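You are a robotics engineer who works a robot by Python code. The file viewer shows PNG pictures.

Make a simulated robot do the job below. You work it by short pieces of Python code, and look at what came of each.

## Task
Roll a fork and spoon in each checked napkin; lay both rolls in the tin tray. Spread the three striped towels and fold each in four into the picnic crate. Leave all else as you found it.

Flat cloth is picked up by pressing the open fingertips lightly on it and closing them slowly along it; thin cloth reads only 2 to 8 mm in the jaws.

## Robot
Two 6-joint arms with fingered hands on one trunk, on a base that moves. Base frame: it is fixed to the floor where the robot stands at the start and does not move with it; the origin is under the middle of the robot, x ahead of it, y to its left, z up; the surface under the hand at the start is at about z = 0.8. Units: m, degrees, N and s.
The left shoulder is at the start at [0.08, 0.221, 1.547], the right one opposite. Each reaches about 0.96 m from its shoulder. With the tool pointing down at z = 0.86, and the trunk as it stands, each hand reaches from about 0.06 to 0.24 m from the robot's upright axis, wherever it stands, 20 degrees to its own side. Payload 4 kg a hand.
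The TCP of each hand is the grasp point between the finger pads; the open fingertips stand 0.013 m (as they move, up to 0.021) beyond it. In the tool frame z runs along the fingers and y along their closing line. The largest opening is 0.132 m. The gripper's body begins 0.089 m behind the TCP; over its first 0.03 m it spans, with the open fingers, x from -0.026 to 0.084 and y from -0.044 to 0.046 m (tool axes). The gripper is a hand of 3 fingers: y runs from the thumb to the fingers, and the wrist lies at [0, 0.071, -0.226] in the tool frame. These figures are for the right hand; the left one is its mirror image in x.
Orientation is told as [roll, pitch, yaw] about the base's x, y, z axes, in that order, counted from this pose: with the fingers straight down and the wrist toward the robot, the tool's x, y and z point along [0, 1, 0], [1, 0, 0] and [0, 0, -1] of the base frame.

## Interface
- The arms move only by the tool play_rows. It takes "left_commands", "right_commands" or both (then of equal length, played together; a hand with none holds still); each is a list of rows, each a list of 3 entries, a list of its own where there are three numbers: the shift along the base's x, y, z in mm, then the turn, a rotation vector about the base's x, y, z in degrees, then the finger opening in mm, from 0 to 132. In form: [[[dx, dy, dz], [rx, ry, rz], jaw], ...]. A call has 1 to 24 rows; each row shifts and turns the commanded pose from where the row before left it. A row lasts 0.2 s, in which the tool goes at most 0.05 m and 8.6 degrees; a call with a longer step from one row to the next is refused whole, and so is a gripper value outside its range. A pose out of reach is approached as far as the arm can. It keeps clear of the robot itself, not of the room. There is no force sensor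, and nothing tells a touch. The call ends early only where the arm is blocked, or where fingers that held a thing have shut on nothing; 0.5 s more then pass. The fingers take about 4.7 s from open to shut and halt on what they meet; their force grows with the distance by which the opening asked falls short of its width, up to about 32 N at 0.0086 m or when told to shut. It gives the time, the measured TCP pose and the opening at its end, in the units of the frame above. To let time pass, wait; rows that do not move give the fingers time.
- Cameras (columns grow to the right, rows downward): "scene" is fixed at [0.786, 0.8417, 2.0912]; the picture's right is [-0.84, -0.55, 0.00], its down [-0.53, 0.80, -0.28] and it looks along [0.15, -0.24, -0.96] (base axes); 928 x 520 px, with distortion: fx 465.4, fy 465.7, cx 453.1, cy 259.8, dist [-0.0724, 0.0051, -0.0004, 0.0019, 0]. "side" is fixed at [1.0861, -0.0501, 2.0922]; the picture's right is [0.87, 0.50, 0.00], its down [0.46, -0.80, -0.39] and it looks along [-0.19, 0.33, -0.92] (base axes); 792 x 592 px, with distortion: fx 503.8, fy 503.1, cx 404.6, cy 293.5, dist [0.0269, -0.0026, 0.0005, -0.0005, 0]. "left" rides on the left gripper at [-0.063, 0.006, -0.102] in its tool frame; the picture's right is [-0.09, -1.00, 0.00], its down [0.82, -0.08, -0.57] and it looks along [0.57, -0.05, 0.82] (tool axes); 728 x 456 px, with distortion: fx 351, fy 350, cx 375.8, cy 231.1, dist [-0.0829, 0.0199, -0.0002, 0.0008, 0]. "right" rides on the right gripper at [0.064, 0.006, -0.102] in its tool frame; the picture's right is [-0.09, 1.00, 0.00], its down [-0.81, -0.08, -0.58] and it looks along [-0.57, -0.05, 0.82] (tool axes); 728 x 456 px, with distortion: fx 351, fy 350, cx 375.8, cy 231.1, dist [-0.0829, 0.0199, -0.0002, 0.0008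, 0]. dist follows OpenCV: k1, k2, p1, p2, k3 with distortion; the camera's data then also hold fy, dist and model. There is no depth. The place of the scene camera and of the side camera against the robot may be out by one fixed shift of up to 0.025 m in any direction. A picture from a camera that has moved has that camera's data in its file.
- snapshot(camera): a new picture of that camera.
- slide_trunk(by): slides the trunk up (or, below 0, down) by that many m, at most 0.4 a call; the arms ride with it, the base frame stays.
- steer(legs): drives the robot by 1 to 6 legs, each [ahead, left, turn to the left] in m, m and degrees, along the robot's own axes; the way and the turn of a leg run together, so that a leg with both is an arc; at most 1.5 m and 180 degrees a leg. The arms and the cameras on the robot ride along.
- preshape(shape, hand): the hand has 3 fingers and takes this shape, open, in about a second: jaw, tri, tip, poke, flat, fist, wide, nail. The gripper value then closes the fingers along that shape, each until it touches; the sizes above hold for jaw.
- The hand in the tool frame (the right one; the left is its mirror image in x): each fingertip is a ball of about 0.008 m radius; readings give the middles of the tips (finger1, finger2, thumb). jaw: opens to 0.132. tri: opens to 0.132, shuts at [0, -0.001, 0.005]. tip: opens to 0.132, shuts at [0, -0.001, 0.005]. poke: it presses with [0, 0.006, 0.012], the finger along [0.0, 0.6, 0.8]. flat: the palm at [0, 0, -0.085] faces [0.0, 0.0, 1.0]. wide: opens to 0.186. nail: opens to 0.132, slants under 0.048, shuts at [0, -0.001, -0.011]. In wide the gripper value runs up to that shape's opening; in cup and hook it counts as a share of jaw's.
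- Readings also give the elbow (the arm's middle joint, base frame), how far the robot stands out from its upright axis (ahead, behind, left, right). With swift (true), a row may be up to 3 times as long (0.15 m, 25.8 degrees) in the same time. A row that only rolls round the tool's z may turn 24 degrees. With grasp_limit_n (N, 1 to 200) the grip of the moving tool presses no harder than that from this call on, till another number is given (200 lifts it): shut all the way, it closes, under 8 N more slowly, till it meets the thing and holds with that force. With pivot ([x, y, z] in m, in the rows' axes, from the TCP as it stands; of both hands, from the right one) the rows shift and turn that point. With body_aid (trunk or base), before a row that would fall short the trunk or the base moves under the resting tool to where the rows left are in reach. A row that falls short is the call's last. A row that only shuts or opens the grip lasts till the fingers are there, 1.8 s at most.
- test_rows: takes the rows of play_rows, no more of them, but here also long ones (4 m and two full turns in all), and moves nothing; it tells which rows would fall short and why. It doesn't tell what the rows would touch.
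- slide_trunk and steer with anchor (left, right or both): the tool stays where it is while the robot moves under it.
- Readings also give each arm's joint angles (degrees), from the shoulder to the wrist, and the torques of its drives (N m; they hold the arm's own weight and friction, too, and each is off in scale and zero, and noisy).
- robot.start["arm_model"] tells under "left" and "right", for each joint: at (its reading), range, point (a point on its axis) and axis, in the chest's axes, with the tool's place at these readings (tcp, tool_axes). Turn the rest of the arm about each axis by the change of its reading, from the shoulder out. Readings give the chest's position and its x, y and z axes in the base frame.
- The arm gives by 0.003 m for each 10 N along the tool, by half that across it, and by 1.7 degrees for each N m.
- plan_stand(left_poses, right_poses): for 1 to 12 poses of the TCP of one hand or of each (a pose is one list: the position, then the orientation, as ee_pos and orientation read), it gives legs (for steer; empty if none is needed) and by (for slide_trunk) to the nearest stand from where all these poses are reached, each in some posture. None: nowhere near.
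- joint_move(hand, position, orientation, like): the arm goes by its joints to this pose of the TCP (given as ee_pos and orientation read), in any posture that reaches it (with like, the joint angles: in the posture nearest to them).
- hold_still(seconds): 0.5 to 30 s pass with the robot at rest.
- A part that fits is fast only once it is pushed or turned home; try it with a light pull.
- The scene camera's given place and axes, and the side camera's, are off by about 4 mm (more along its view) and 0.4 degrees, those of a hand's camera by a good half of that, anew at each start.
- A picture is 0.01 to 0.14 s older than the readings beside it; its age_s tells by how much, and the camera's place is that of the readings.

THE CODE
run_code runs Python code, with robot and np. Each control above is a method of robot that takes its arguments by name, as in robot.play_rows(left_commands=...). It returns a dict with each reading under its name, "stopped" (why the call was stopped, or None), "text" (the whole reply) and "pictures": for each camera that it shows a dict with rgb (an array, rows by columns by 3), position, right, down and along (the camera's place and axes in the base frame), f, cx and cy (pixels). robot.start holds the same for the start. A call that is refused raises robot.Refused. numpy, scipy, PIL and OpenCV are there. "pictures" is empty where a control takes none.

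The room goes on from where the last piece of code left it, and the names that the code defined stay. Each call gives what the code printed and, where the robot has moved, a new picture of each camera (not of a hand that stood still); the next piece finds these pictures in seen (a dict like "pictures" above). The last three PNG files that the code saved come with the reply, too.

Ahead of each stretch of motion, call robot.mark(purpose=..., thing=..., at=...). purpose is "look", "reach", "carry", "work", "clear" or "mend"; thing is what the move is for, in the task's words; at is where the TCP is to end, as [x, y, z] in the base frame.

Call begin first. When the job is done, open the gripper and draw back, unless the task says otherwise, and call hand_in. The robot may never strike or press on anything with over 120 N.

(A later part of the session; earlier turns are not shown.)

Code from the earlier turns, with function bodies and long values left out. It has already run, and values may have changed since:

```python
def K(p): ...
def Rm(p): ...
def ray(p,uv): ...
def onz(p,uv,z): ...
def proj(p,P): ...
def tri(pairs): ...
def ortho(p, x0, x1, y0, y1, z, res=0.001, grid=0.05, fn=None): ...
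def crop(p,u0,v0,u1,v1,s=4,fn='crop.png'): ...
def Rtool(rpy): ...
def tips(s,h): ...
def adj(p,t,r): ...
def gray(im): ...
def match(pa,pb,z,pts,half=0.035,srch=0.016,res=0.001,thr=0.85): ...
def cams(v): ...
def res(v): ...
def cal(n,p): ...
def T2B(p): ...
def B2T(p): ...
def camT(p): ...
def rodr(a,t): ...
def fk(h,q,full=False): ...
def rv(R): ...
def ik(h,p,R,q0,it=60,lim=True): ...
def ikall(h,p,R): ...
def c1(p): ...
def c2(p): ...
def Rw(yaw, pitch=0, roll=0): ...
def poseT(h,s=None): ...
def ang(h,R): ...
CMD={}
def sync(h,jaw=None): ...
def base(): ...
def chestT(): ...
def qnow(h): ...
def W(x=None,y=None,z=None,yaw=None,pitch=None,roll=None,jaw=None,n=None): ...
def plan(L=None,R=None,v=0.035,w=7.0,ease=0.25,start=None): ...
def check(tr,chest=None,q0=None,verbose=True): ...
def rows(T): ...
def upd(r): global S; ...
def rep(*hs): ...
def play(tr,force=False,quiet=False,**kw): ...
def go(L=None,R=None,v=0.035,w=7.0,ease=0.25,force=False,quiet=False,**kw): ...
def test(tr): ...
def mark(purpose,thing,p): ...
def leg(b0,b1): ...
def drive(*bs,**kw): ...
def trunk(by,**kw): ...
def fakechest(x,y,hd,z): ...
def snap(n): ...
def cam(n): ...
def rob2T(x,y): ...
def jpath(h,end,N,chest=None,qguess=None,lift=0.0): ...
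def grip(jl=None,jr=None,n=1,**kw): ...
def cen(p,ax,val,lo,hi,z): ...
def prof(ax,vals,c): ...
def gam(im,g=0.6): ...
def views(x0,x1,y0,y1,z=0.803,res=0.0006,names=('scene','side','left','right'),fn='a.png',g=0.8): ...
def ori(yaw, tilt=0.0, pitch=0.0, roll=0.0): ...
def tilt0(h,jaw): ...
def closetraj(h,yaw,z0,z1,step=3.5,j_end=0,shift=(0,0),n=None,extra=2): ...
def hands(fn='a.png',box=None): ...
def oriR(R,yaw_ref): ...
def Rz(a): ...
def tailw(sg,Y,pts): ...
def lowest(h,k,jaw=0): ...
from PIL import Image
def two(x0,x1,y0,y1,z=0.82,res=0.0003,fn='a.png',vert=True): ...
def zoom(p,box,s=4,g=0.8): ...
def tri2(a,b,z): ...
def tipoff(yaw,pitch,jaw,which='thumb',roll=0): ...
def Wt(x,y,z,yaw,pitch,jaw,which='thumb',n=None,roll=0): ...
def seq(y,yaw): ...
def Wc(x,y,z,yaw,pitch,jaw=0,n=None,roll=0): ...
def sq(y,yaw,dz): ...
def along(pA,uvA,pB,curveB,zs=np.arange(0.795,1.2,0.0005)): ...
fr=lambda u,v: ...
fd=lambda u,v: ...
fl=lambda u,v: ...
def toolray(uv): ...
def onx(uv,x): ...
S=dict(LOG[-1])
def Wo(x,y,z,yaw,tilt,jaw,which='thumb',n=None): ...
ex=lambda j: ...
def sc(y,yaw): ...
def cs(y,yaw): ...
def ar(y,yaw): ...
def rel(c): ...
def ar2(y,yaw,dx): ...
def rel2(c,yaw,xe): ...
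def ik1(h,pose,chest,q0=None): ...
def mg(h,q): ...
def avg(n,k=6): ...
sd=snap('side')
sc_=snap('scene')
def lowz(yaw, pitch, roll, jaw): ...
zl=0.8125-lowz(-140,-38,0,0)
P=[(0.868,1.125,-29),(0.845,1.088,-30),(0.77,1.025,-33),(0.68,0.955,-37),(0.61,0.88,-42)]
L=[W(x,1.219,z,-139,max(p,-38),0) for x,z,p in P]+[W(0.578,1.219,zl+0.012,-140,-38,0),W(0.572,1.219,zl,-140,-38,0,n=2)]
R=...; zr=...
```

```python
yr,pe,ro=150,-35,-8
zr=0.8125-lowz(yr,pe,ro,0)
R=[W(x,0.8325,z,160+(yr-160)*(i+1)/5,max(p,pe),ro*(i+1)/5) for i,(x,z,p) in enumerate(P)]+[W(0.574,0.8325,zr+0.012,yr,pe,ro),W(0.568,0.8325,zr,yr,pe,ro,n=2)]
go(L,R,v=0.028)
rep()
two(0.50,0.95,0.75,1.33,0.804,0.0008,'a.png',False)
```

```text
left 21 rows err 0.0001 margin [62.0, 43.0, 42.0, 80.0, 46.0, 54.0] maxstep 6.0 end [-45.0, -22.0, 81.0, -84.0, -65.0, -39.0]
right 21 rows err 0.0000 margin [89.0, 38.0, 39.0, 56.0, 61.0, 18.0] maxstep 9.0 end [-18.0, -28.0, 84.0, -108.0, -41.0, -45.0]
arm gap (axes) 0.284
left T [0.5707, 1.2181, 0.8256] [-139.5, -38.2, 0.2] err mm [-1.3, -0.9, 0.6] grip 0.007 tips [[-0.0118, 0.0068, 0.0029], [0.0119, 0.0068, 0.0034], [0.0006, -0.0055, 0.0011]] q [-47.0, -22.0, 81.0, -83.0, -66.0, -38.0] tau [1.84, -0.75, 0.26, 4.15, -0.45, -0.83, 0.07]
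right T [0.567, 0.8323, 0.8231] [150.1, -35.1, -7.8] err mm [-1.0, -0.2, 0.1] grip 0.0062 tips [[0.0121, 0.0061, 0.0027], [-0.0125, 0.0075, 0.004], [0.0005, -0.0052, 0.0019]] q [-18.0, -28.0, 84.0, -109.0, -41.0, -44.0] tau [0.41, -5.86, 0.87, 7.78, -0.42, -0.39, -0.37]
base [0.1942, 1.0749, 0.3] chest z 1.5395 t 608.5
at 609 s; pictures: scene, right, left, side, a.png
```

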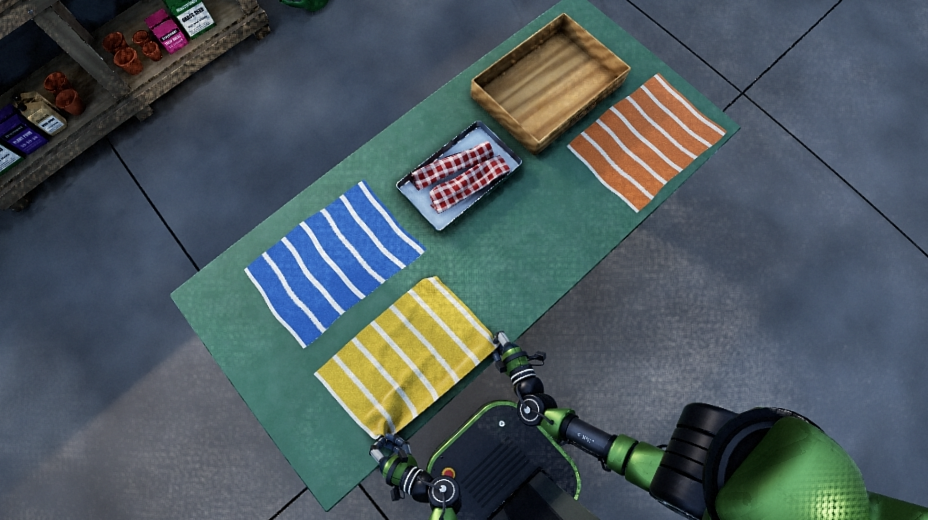

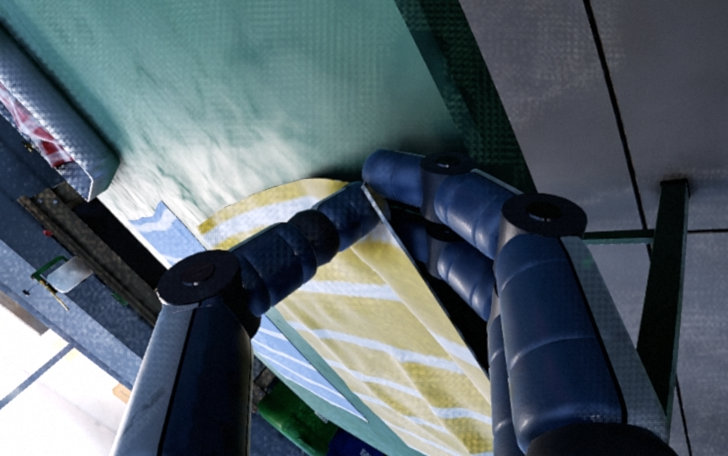

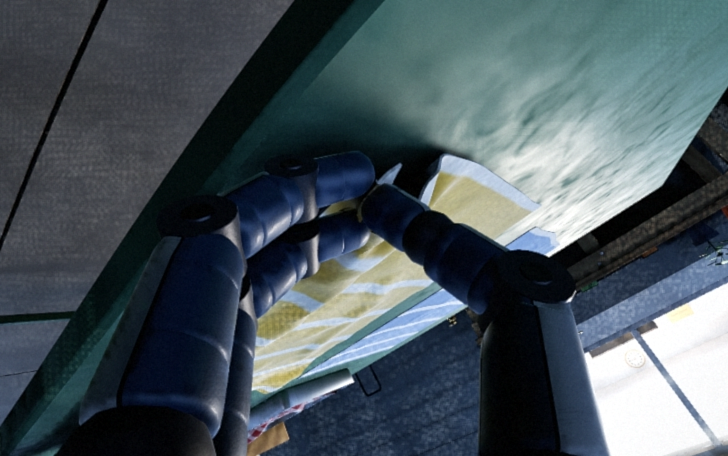

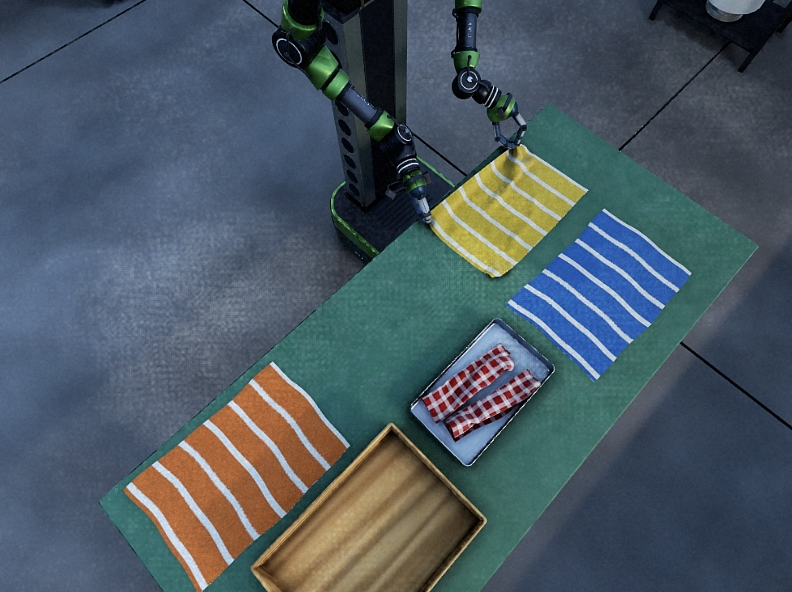

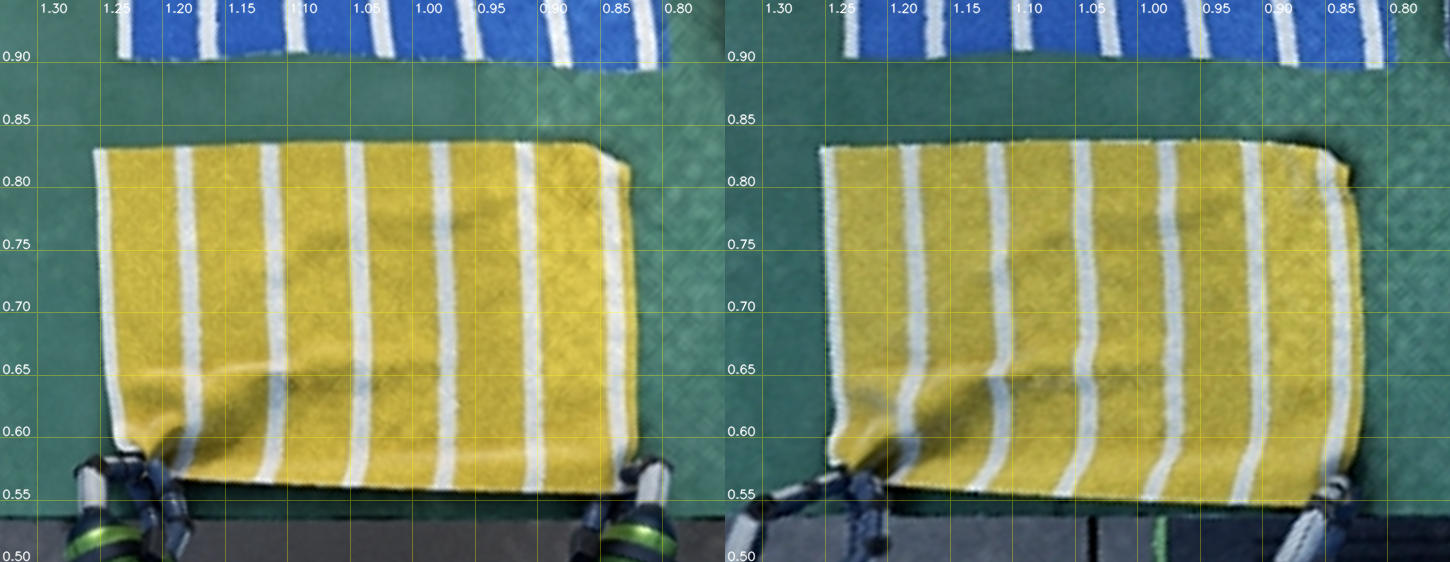

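```python
mark('clear','yellow towel',[0.53,1.25,0.89])
cl=CMD['left'].copy();cr=CMD['right'].copy()
zl2=0.8125-lowz(-140,-38,0,22);zr2=0.8125-lowz(150,-35,-8,16)
L=[W(cl[0]-0.002,cl[1]+0.003,(cl[2]+zl2)/2,jaw=12,n=2),W(cl[0]-0.004,cl[1]+0.010,zl2,jaw=22,n=2),W(cl[0]-0.022,cl[1]+0.022,zl2+0.002,jaw=26,n=2),W(cl[0]-0.04,cl[1]+0.03,0.855,-138,-32,0,30,n=2),W(0.54,1.25,0.90,-130,-22,0,34,n=3)]
R=[W(cr[0]-0.002,None,(cr[2]+zr2)/2,jaw=10,n=2),W(cr[0]-0.005,None,zr2,jaw=16,n=2),W(cr[0]-0.028,cr[1]-0.004,zr2+0.001,jaw=18,n=2),W(cr[0]-0.042,cr[1]-0.008,0.855,146,-30,-8,24,n=2),W(0.54,0.83,0.90,135,-22,-4,34,n=3)]
go(L,R,ease=0.15)
two(0.50,0.95,0.75,1.33,0.803,0.0008,'a.png',False)
```

```text
left 12 rows err 0.0001 margin [62.0, 35.0, 38.0, 79.0, 48.0, 101.0] maxstep 7.0 end [-34.0, -30.0, 109.0, -58.0, -67.0, -71.0]
right 12 rows err 0.0001 margin [86.0, 30.0, 37.0, 56.0, 65.0, 89.0] maxstep 10.0 end [-17.0, -34.0, 110.0, -62.0, -50.0, -83.0]
arm gap (axes) 0.285
at 612 s; pictures: scene, right, left, side, a.png
```

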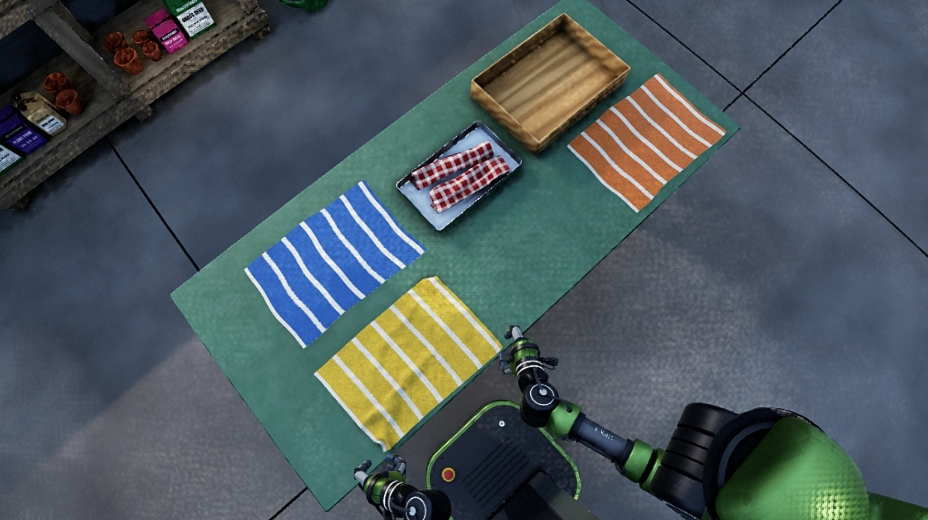

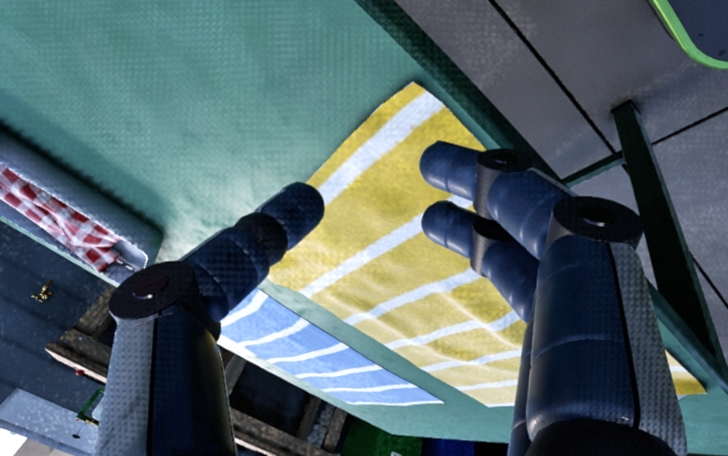

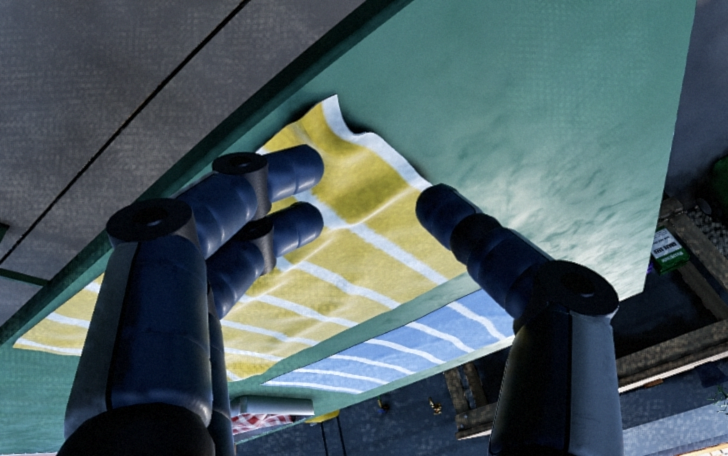

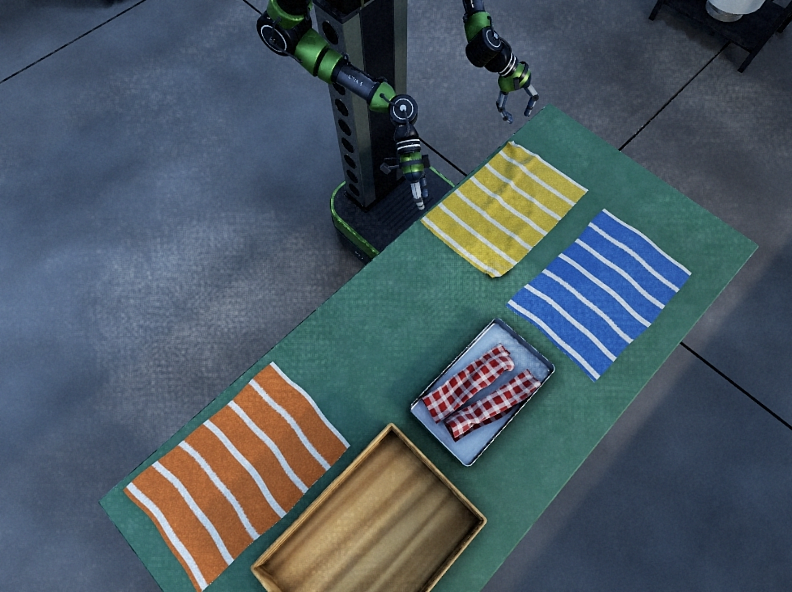

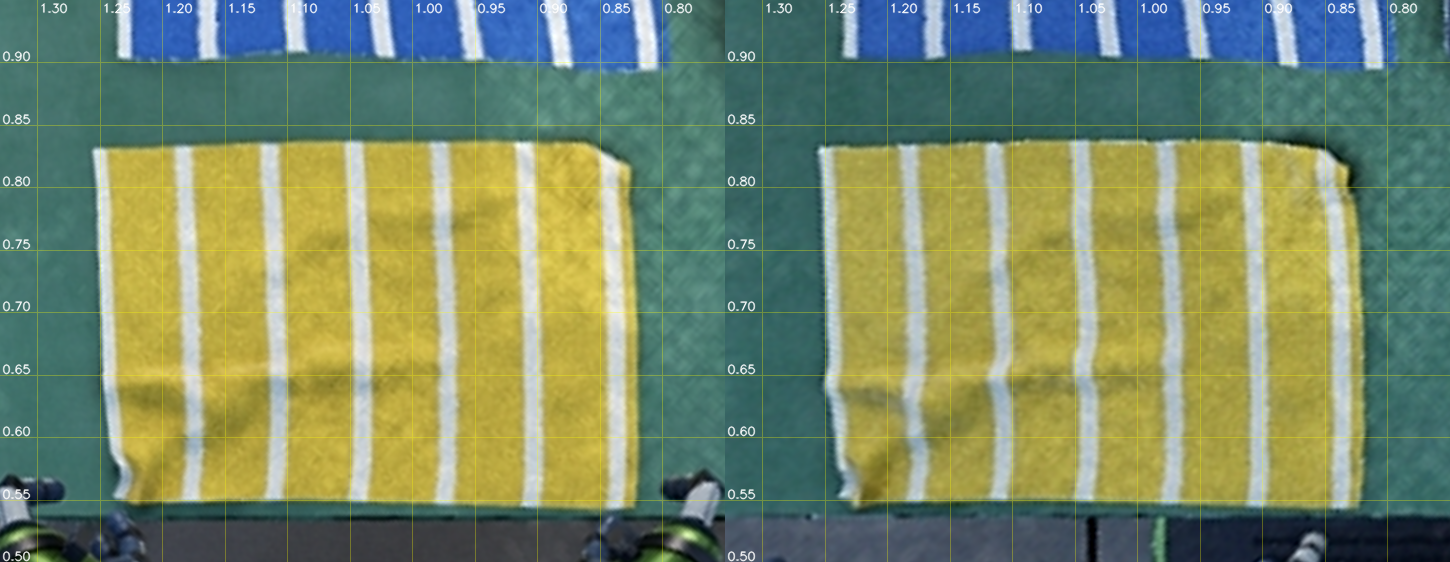

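```python
QB={'right':np.array([-10,5,85,25,-70,110.]),'left':np.array([-10,20,65,20,-70,110.])}
def seeds(poses,chest):
    return {h:ik1(h,poses[h],chest,QB[h])[0] for h in poses}
def fold1_ways(x,y0,y1,yaw,half=0.215,tilt=-35,dx=0.0):
    # pinch at y0, crest ends at y1, laid toward +y
    zt=0.80+half+0.03;ye=y1-half-0.012;zf=0.8135-lowz(yaw,0,tilt,0)
    up=[W(x,y0,0.825,yaw,0,0,n=2),W(x+dx*0.3,y0+(ye-y0)*0.25,0.92,yaw,0,0),W(x+dx*0.8,y0+(ye-y0)*0.7,zt-0.02,yaw,0,0),W(x+dx,ye-0.015,zt,yaw,0,0)]
    dn=[W(x+dx,ye+0.012,zt-0.018,yaw,0,-3),W(x+dx,ye+0.075,zt-0.07,yaw,0,-12),W(x+dx,ye+0.145,zt-0.125,yaw,0,-22),W(x+dx,ye+0.20,0.865,yaw,0,-31),W(x+dx,y1-0.005,zf+0.01,yaw,0,tilt),W(x+dx,y1,zf,yaw,0,tilt,n=2)]
    return up,dn
for bx,by,cz in ((0.27,1.01,1.54),(0.27,1.04,1.54),(0.25,1.03,1.50)):
    ch=fakechest(bx,by,0,cz)
    st={'left':np.array([0.807,1.0385,0.811,90,0,0,0]),'right':np.array([0.578,1.036,0.811,-90,0,0,0])}
    q0=seeds(st,ch);print(bx,by,cz,{h:q0[h].round().tolist() for h in q0})
    uL,dL=fold1_ways(0.808,1.0385,1.04,90,dx=0.02);uR,dR=fold1_ways(0.577,1.036,1.04,-90,dx=0.02)
    check(plan(uL+dL,uR+dR,v=0.028,start=st),chest=ch,q0=q0)
```

```text
0.27 1.01 1.54 {'left': [-15.0, 21.0, 45.0, 44.0, -63.0, 85.0], 'right': [-38.0, -11.0, 85.0, 39.0, -54.0, 110.0]}
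left 32 rows err 0.0261 margin [70.0, 84.0, 20.0, 86.0, 35.0, 48.0] maxstep 20.0 end [-0.0, 29.0, 22.0, 78.0, -80.0, 52.0]
right 32 rows err 0.0060 margin [54.0, 46.0, 16.0, 120.0, 0.0, 30.0] maxstep 9.0 end [-53.0, 7.0, 67.0, 3.0, -71.0, 142.0]
arm gap (axes) 0.144
0.27 1.04 1.54 {'left': [-18.0, 23.0, 42.0, 45.0, -60.0, 87.0], 'right': [-33.0, -13.0, 87.0, 40.0, -57.0, 106.0]}
left 32 rows err 0.0266 margin [68.0, 84.0, 16.0, 83.0, 38.0, 47.0] maxstep 22.0 end [-4.0, 29.0, 22.0, 80.0, -77.0, 53.0]
right 32 rows err 0.0352 margin [57.0, 45.0, 17.0, 120.0, 0.0, 33.0] maxstep 9.0 end [-50.0, 3.0, 72.0, 4.0, -72.0, 139.0]
arm gap (axes) 0.144
0.25 1.03 1.5 {'left': [-17.0, 22.0, 51.0, 42.0, -67.0, 92.0], 'right': [-33.0, -12.0, 93.0, 38.0, -63.0, 110.0]}
left 32 rows err 0.0139 margin [70.0, 82.0, 11.0, 84.0, 33.0, 46.0] maxstep 25.0 end [-3.0, 33.0, 20.0, 79.0, -79.0, 55.0]
right 32 rows err 0.0591 margin [58.0, 49.0, 14.0, 116.0, 0.0, 34.0] maxstep 8.0 end [-49.0, 5.0, 77.0, 3.0, -79.0, 138.0]
arm gap (axes) 0.140
at 612 s; pictures: none, as the robot has not moved
```

```python
def fold1_ways(x,y0,y1,yaw,half=0.215,sg=1,tilt=33,dx=0.0,pa=-22,pe=-8):
    # pinch at y0, crest ends at y1, laid toward sg*y
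    zt=0.80+half+0.03;ye=y1-sg*(half+0.012);ro=-sg*tilt;zf=0.8135-lowz(yaw,pe,ro,0)
    up=[W(x,y0,0.825,yaw,0,0,n=2),W(x+dx*0.3,y0+(ye-y0)*0.25,0.92,yaw,pa*0.45,0),W(x+dx*0.8,y0+(ye-y0)*0.7,zt-0.02,yaw,pa,0),W(x+dx,ye-sg*0.015,zt,yaw,pa,0)]
    dn=[W(x+dx,ye+sg*0.012,zt-0.018,yaw,pa,ro*0.1),W(x+dx,ye+sg*0.075,zt-0.07,yaw,pa*0.85+pe*0.15,ro*0.35),W(x+dx,ye+sg*0.145,zt-0.125,yaw,pa*0.55+pe*0.45,ro*0.65),W(x+dx,ye+sg*0.20,0.865,yaw,pa*0.2+pe*0.8,ro*0.9),W(x+dx,y1-sg*0.005,zf+0.01,yaw,pe,ro),W(x+dx,y1,zf,yaw,pe,ro,n=2)]
    return up,dn
def chain(h,q):
    p,R,A,Pp=fk(h,q,True);c=p+R@np.array([0.07*(1 if h=='right' else -1),0,-0.10])
    k=[Pp[2],Pp[4],Pp[5],p-R[:,2]*0.1,p];o=[np.linspace(k[i],k[i+1],8) for i in range(4)]
    return np.vstack(o+[c[None]])
def ev(ways,st,ch):
    cp,cR=ch;q=seeds(st,ch);m=999;err=0;gap=9;el=9
    for i in range(-1,len(ways['left'])):
        for h in q:
            k=st[h] if i<0 else ways[h][i]['v']
            q[h],e=ik(h,cR.T@(np.array(k[:3])-cp),cR.T@Rw(*k[3:6]),q[h],30);err=max(err,e)
            g=mg(h,q[h]);g[2]=min(q[h][2]-20,147-q[h][2]);m=min(m,g.min(),abs(q[h][4])-5)
        gap=min(gap,np.linalg.norm(chain('left',q['left'])[:,None]-chain('right',q['right'])[None],axis=2).min())
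        if err>0.003: return -1,err,gap
    return m,err,gap
res=[]
st={'left':np.array([0.807,1.0385,0.811,90,0,0,0]),'right':np.array([0.578,1.036,0.811,-90,0,0,0])}
for bx in (0.22,0.27):
 for by in (0.86,0.94,1.02):
  for cz in (1.42,1.48,1.54):
   for sg,y1r in ((1,0.02),(1,0.10),(1,0.18),(-1,0.0),(-1,0.1)):
    y1=by+y1r
    uL,dL=fold1_ways(0.808,1.0385,y1,90,sg=sg,dx=0.02);uR,dR=fold1_ways(0.577,1.036,y1,-90,sg=sg,dx=0.02)
    m,e,g=ev({'left':uL+dL,'right':uR+dR},st,fakechest(bx,by,0,cz))
    if m>0: res.append((round(m),round(g,3),bx,by,cz,sg,y1r))
for r in sorted(res,reverse=True)[:25]: print(r)
```

```text
(11, np.float64(0.038), 0.27, 1.02, 1.48, -1, 0.0)
(11, np.float64(0.038), 0.27, 0.94, 1.48, -1, 0.0)
(11, np.float64(0.038), 0.27, 0.86, 1.48, -1, 0.0)
(10, np.float64(0.011), 0.27, 1.02, 1.54, -1, 0.1)
(10, np.float64(0.011), 0.27, 0.94, 1.54, -1, 0.1)
(10, np.float64(0.011), 0.27, 0.86, 1.54, -1, 0.1)
(7, np.float64(0.142), 0.22, 1.02, 1.48, 1, 0.02)
(7, np.float64(0.142), 0.22, 0.94, 1.48, 1, 0.02)
(7, np.float64(0.137), 0.22, 0.86, 1.48, 1, 0.02)
(7, np.float64(0.037), 0.22, 1.02, 1.42, -1, 0.0)
(7, np.float64(0.037), 0.22, 0.94, 1.42, -1, 0.0)
(7, np.float64(0.037), 0.22, 0.86, 1.42, -1, 0.0)
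(7, np.float64(0.015), 0.22, 1.02, 1.48, -1, 0.1)
(7, np.float64(0.015), 0.22, 0.94, 1.48, -1, 0.1)
(7, np.float64(0.015), 0.22, 0.86, 1.48, -1, 0.1)
(6, np.float64(0.112), 0.22, 1.02, 1.48, 1, 0.1)
(6, np.float64(0.112), 0.22, 0.94, 1.48, 1, 0.1)
(6, np.float64(0.112), 0.22, 0.86, 1.48, 1, 0.1)
(4, np.float64(0.045), 0.22, 1.02, 1.48, -1, 0.0)
(4, np.float64(0.045), 0.22, 0.94, 1.48, -1, 0.0)
(4, np.float64(0.045), 0.22, 0.86, 1.48, -1, 0.0)
(4, np.float64(0.032), 0.27, 1.02, 1.42, -1, 0.0)
(4, np.float64(0.032), 0.27, 0.94, 1.42, -1, 0.0)
(4, np.float64(0.032), 0.27, 0.86, 1.42, -1, 0.0)
(4, np.float64(0.015), 0.27, 1.02, 1.48, -1, 0.1)
at 612 s; pictures: none, as the robot has not moved
```

```python
from scipy.optimize import minimize
import time
def build(v,xn=0.578,xf=0.807,y0=1.037,half=0.215):
    bx,byr,hd,cz,y1r,dx,paL,peL,paR,peR=v
    by=y0-byr;y1=by+y1r
    uL,dL=fold1_ways(xf+0.001,y0,y1,90,half,dx=dx,pa=paL,pe=peL,tilt=32);uR,dR=fold1_ways(xn-0.001,y0,y1,-90,half,dx=dx,pa=paR,pe=peR,tilt=32)
    st={'left':np.array([xf,y0,0.811,90,0,0,0]),'right':np.array([xn,y0,0.811,-90,0,0,0])}
    return {'left':uL+dL,'right':uR+dR},st,fakechest(bx,by,hd,cz)
rng=np.random.default_rng(0);best=(-9,None);t0=time.time()
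v0=np.array([0.23,0.02,0,1.49,0.03,0.01,-22,-10,-28,-8]);sd_=np.array([0.025,0.04,8,0.025,0.04,0.015,6,4,6,4])
lo=np.array([0.15,-0.1,-25,1.38,-0.1,0.0,-35,-15,-40,-15]);hi=np.array([0.275,0.2,25,1.56,0.25,0.03,0,0,0,5])
cur=v0
for it in range(260):
    v=np.clip(cur+sd_*rng.normal(size=10)*(0.7 if it>100 else 1),lo,hi) if it else v0
    m,e,g=ev(*build(v));sc=min(m,(g-0.105)*500)
    if sc>best[0]: best=(sc,v,m,g);cur=v
print(best[0],best[1].round(3).tolist(),best[2:],time.time()-t0)
```

```text
22.367441518002835 [0.188, -0.079, -25.0, 1.505, -0.057, 0.03, -10.54, -10.387, -40.0, -15.0] (np.float64(22.367441518002835), np.float64(0.15898013234916714)) 6.10460901260376
at 612 s; pictures: none, as the robot has not moved
```

```python
for v in ([0.20,-0.075,-25,1.54,-0.05,0.03,-14,-10,-32,-12],[0.21,-0.075,-25,1.54,-0.05,0.02,-16,-10,-30,-10],[0.22,-0.06,-25,1.54,-0.04,0.02,-16,-10,-30,-10],[0.21,-0.075,-30,1.54,-0.05,0.02,-16,-10,-26,-10],[0.20,-0.075,-25,1.51,-0.05,0.02,-14,-10,-32,-10]):
    print(v,ev(*build(np.array(v))))
print(S['stands out'],S['left_elbow'],S['right_elbow'])
b=base();print(b)
sd=snap('side')
Image.fromarray(np.hstack([ortho(sd,-0.1,0.6,0.75,1.45,z,0.001,0.05) for z in (0.78,0.28)])).save('a.png')
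```

```text
[0.2, -0.075, -25, 1.54, -0.05, 0.03, -14, -10, -32, -12] (np.float64(8.423456983770016), np.float64(3.339942810252553e-05), np.float64(0.15900057647226273))
[0.21, -0.075, -25, 1.54, -0.05, 0.02, -16, -10, -30, -10] (np.float64(17.66317319601481), np.float64(7.610295135845367e-05), np.float64(0.1583240574635802))
[0.22, -0.06, -25, 1.54, -0.04, 0.02, -16, -10, -30, -10] (np.float64(18.429476638876977), np.float64(6.164022162676639e-05), np.float64(0.15657195872975033))
[0.21, -0.075, -30, 1.54, -0.05, 0.02, -16, -10, -26, -10] (np.float64(15.251383156182698), np.float64(2.582171879168171e-05), np.float64(0.15370293325559417))
[0.2, -0.075, -25, 1.51, -0.05, 0.02, -14, -10, -32, -10] (np.float64(16.28185004781713), np.float64(2.3916194032678253e-05), np.float64(0.1509799714217968))
[0.38, 0.29, 0.39, 0.34] [0.496, 1.3, 1.198] [0.304, 0.745, 1.21]
[0.19421503 1.07489263 0.3       ]
at 612 s; pictures: a.png
```

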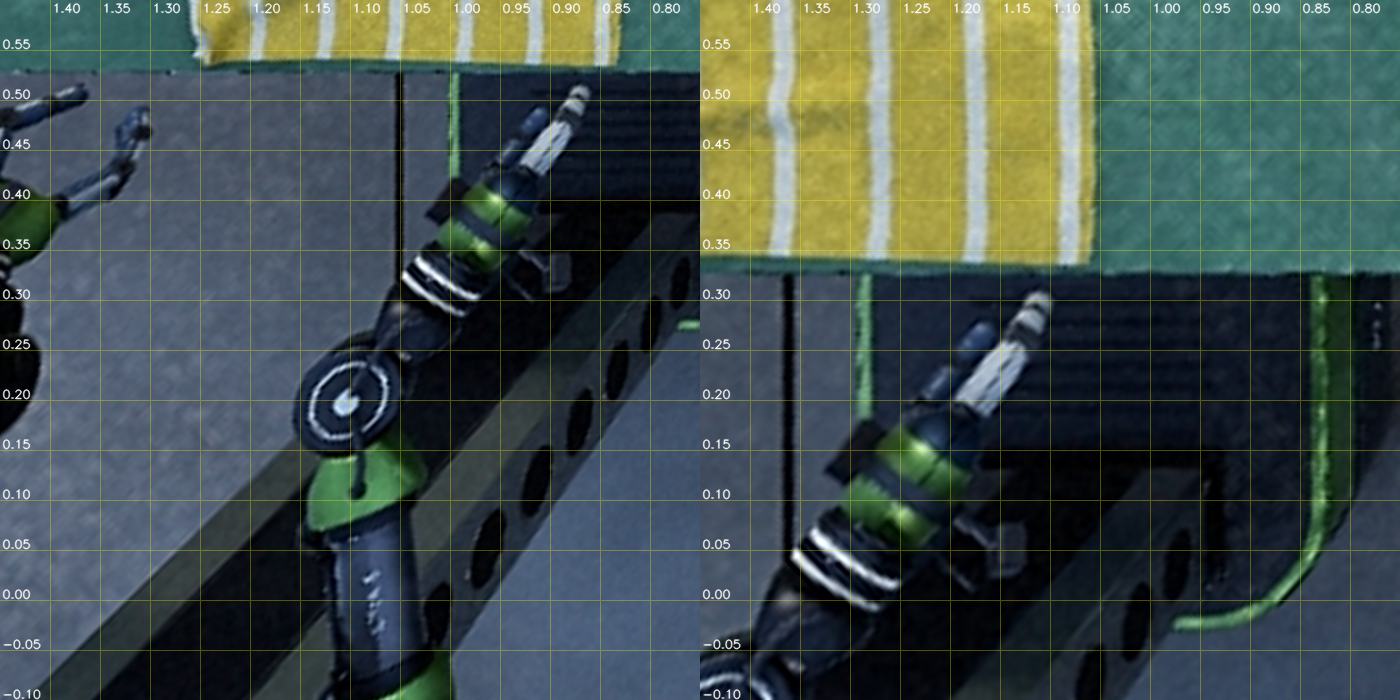

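```python
mark('reach','yellow towel',[0.807,1.0385,0.811])
drive((0.22,1.097,-25))
ch=chestT()
endL=[0.807,1.0385,0.875,90,0,0,36];endR=[0.578,1.036,0.875,-90,0,0,36]
qL=ik1('left',endL,ch,QB['left'])[0];qR=ik1('right',endR,ch,QB['right'])[0]
tr={'left':jpath('left',endL,20,qguess=qL,lift=0.01),'right':jpath('right',endR,20,qguess=qR,lift=0.01)}
for h in tr:
    T=tr[h];print(h,'minz',T[:,2].min().round(3),'step',np.linalg.norm(np.diff(T[:,:3],axis=0),axis=1).max().round(3),max(np.degrees(np.linalg.norm(rv(Rw(*T[i+1,3:6])@Rw(*T[i,3:6]).T))) for i in range(len(T)-1)).round(1));print(T[::4].round(3))
check(tr)
```

```text
left minz 0.863 step 0.024 14.7
[[   0.608    1.109    0.9   -157.143  -19.981  -10.073   34.   ]
 [   0.635    1.049    0.888 -127.047  -22.152  -28.443   34.318]
 [   0.714    1.015    0.892  -75.896  -40.198  -36.684   34.773]
 [   0.784    1.036    0.881   -1.176  -48.191   -8.675   35.227]
 [   0.806    1.054    0.863   60.292  -23.517    8.15    35.682]
 [   0.807    1.038    0.875   90.      -0.       0.      36.   ]]
right minz 0.866 step 0.035 14.1
[[  0.43    0.728   0.9   108.579 -18.109 -13.273  34.   ]
 [  0.506   0.784   0.895  83.422 -36.743   2.059  34.318]
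 [  0.591   0.829   0.909  31.826 -57.054   0.591  34.773]
 [  0.629   0.866   0.896 -35.262 -50.753 -20.566  35.227]
 [  0.615   0.947   0.867 -72.25  -23.509 -13.518  35.682]
 [  0.578   1.036   0.875 -90.     -0.      0.     36.   ]]
left 20 rows err 0.0001 margin [73.0, 36.0, 38.0, 106.0, 43.0, 71.0] maxstep 10.0 end [5.0, 13.0, 69.0, 40.0, -72.0, 101.0]
right 20 rows err 0.0001 margin [67.0, 32.0, 37.0, 102.0, 38.0, 73.0] maxstep 10.0 end [-40.0, 3.0, 82.0, 40.0, -77.0, 99.0]
arm gap (axes) 0.128
at 614 s; pictures: scene, right, left, side
```

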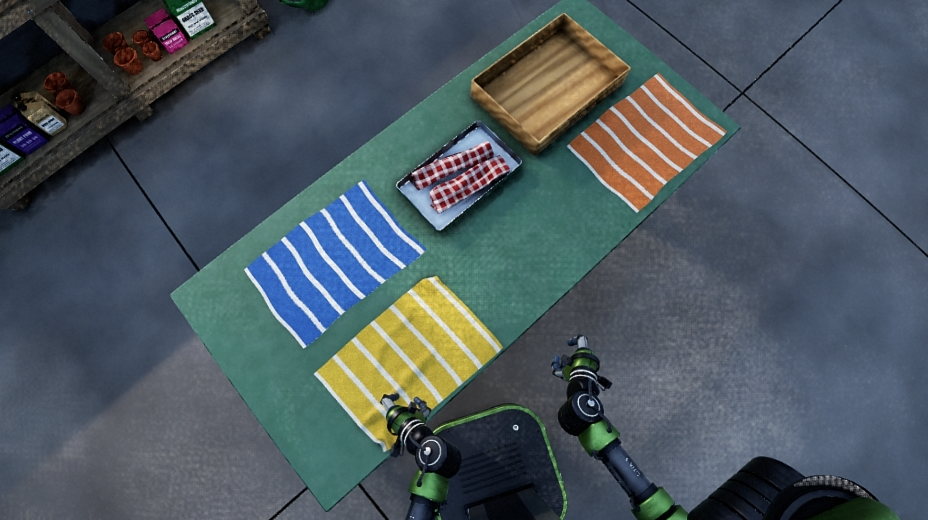

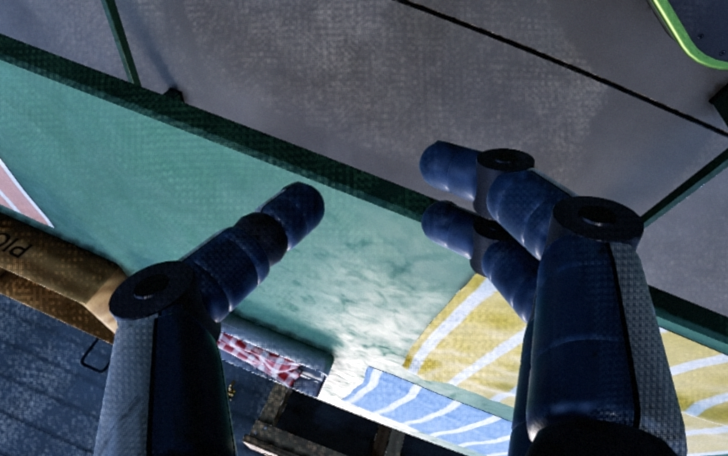

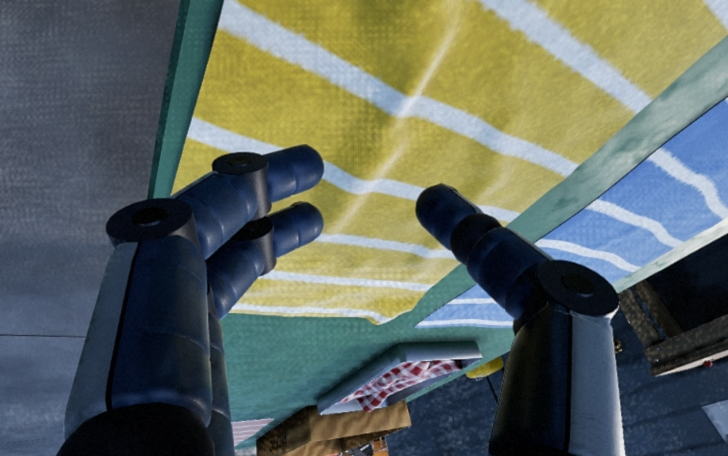

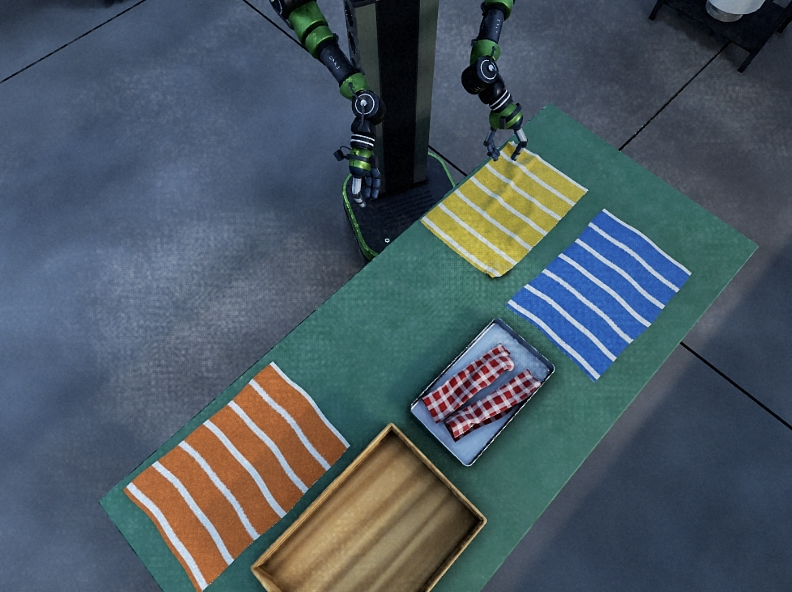

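```python
play(tr,quiet=True,swift=True)
rep()
views(0.52,0.87,0.79,1.28,0.803,0.0007,names=('side','scene','left','right'),fn='a.png')
```

```text
left T [0.8076, 1.038, 0.8752] [89.8, -0.1, -0.0] err mm [0.5, -0.5, 0.2] grip 0.0347 tips [[-0.0122, 0.0253, 0.0045], [0.0118, 0.0263, 0.0043], [-0.0001, -0.0264, 0.0042]] q [5.0, 12.0, 72.0, 39.0, -72.0, 101.0] tau [0.86, 11.2, -0.01, 5.8, 0.63, 0.18, 0.16]
right T [0.5784, 1.036, 0.8751] [-89.8, 0.1, -0.0] err mm [0.3, 0.0, 0.1] grip 0.0355 tips [[0.0127, 0.0259, 0.0058], [-0.0116, 0.0255, 0.0046], [-0.0007, -0.0267, 0.0046]] q [-40.0, 2.0, 83.0, 40.0, -77.0, 99.0] tau [-0.74, 1.52, 0.78, 9.04, 0.5, 0.18, -0.39]
base [0.2177, 1.097, -24.7] chest z 1.5395 t 619.4
at 619 s; pictures: scene, right, left, side, a.png
```

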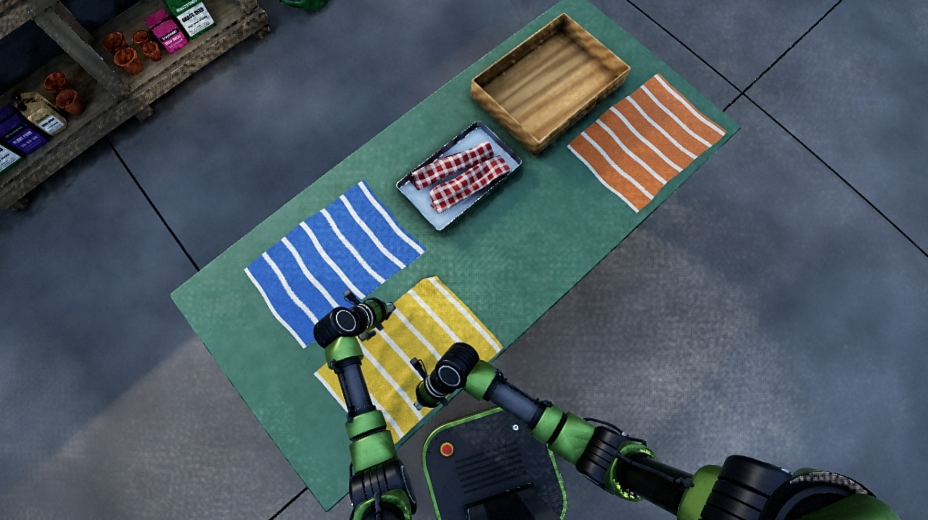

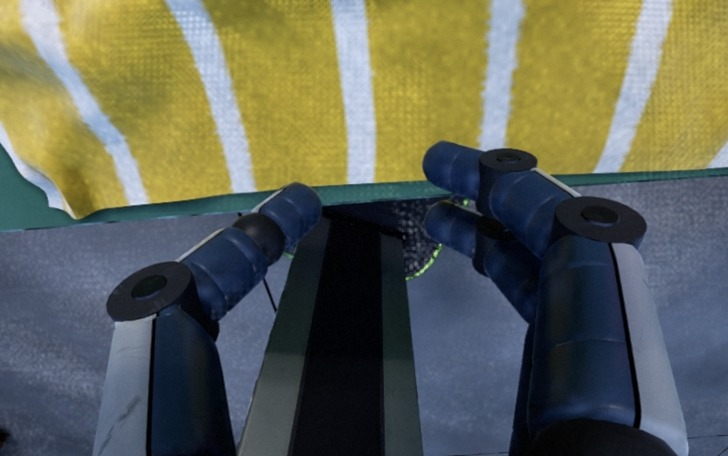

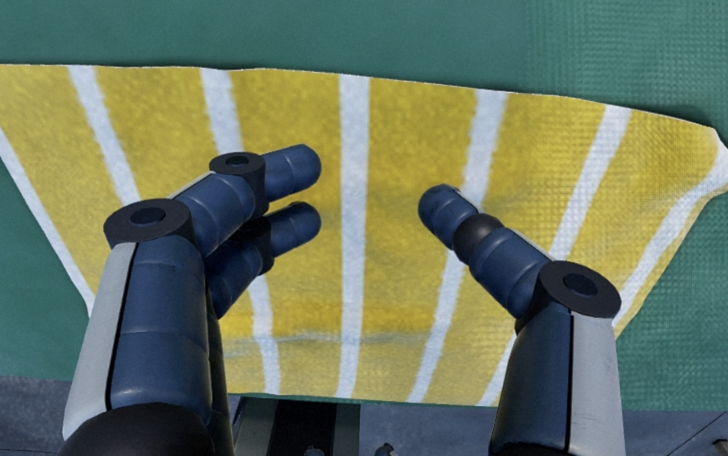

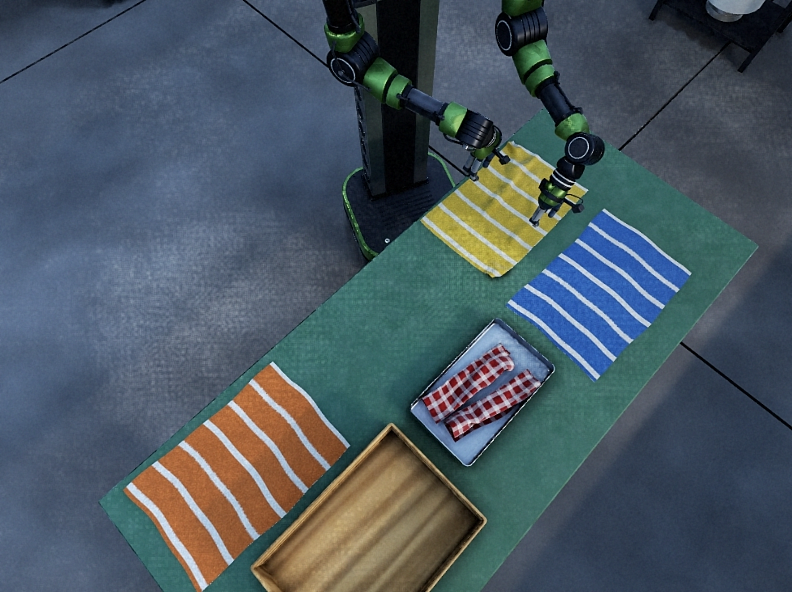

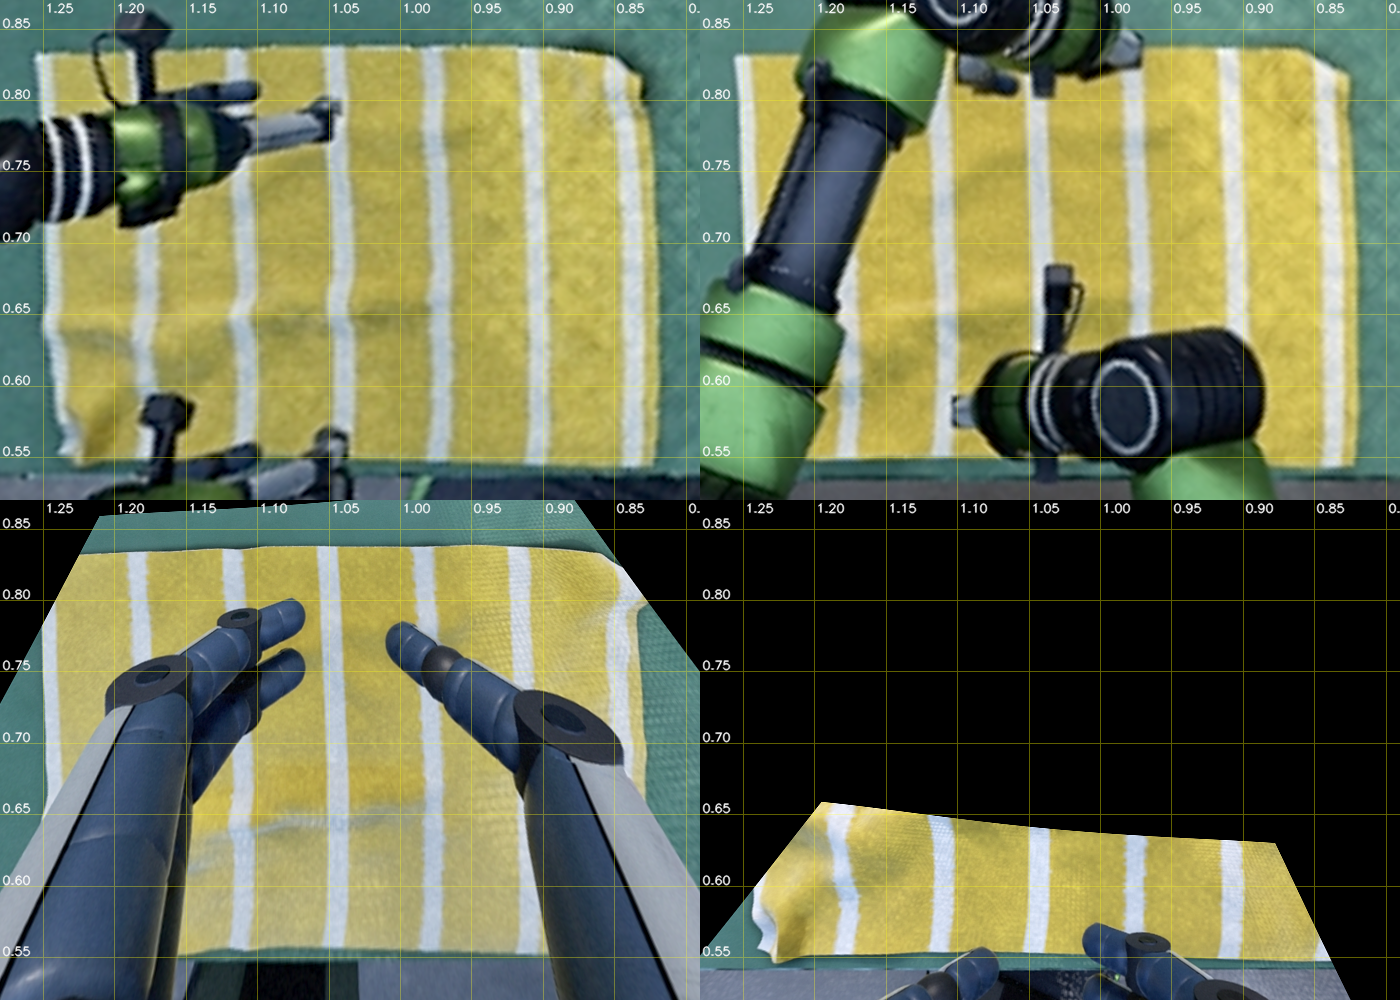

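```python
import inspect
rep()
```

```text
left T [0.8076, 1.038, 0.8752] [89.8, -0.1, -0.0] err mm [0.5, -0.5, 0.2] grip 0.0347 tips [[-0.0122, 0.0253, 0.0045], [0.0118, 0.0263, 0.0043], [-0.0001, -0.0264, 0.0042]] q [5.0, 12.0, 72.0, 39.0, -72.0, 101.0] tau [0.86, 11.2, -0.01, 5.8, 0.63, 0.18, 0.16]
right T [0.5784, 1.036, 0.8751] [-89.8, 0.1, -0.0] err mm [0.3, 0.0, 0.1] grip 0.0355 tips [[0.0127, 0.0259, 0.0058], [-0.0116, 0.0255, 0.0046], [-0.0007, -0.0267, 0.0046]] q [-40.0, 2.0, 83.0, 40.0, -77.0, 99.0] tau [-0.74, 1.52, 0.78, 9.04, 0.5, 0.18, -0.39]
base [0.2177, 1.097, -24.7] chest z 1.5395 t 619.4
at 619 s; pictures: none, as the robot has not moved
```

```python
two(0.5,1.32,-0.28,1.48,0.802,0.0012,'a.png')
views(0.5,0.9,0.78,1.3,0.803,0.0007,fn='b.png')
```

```text
at 619 s; pictures: a.png, b.png
```

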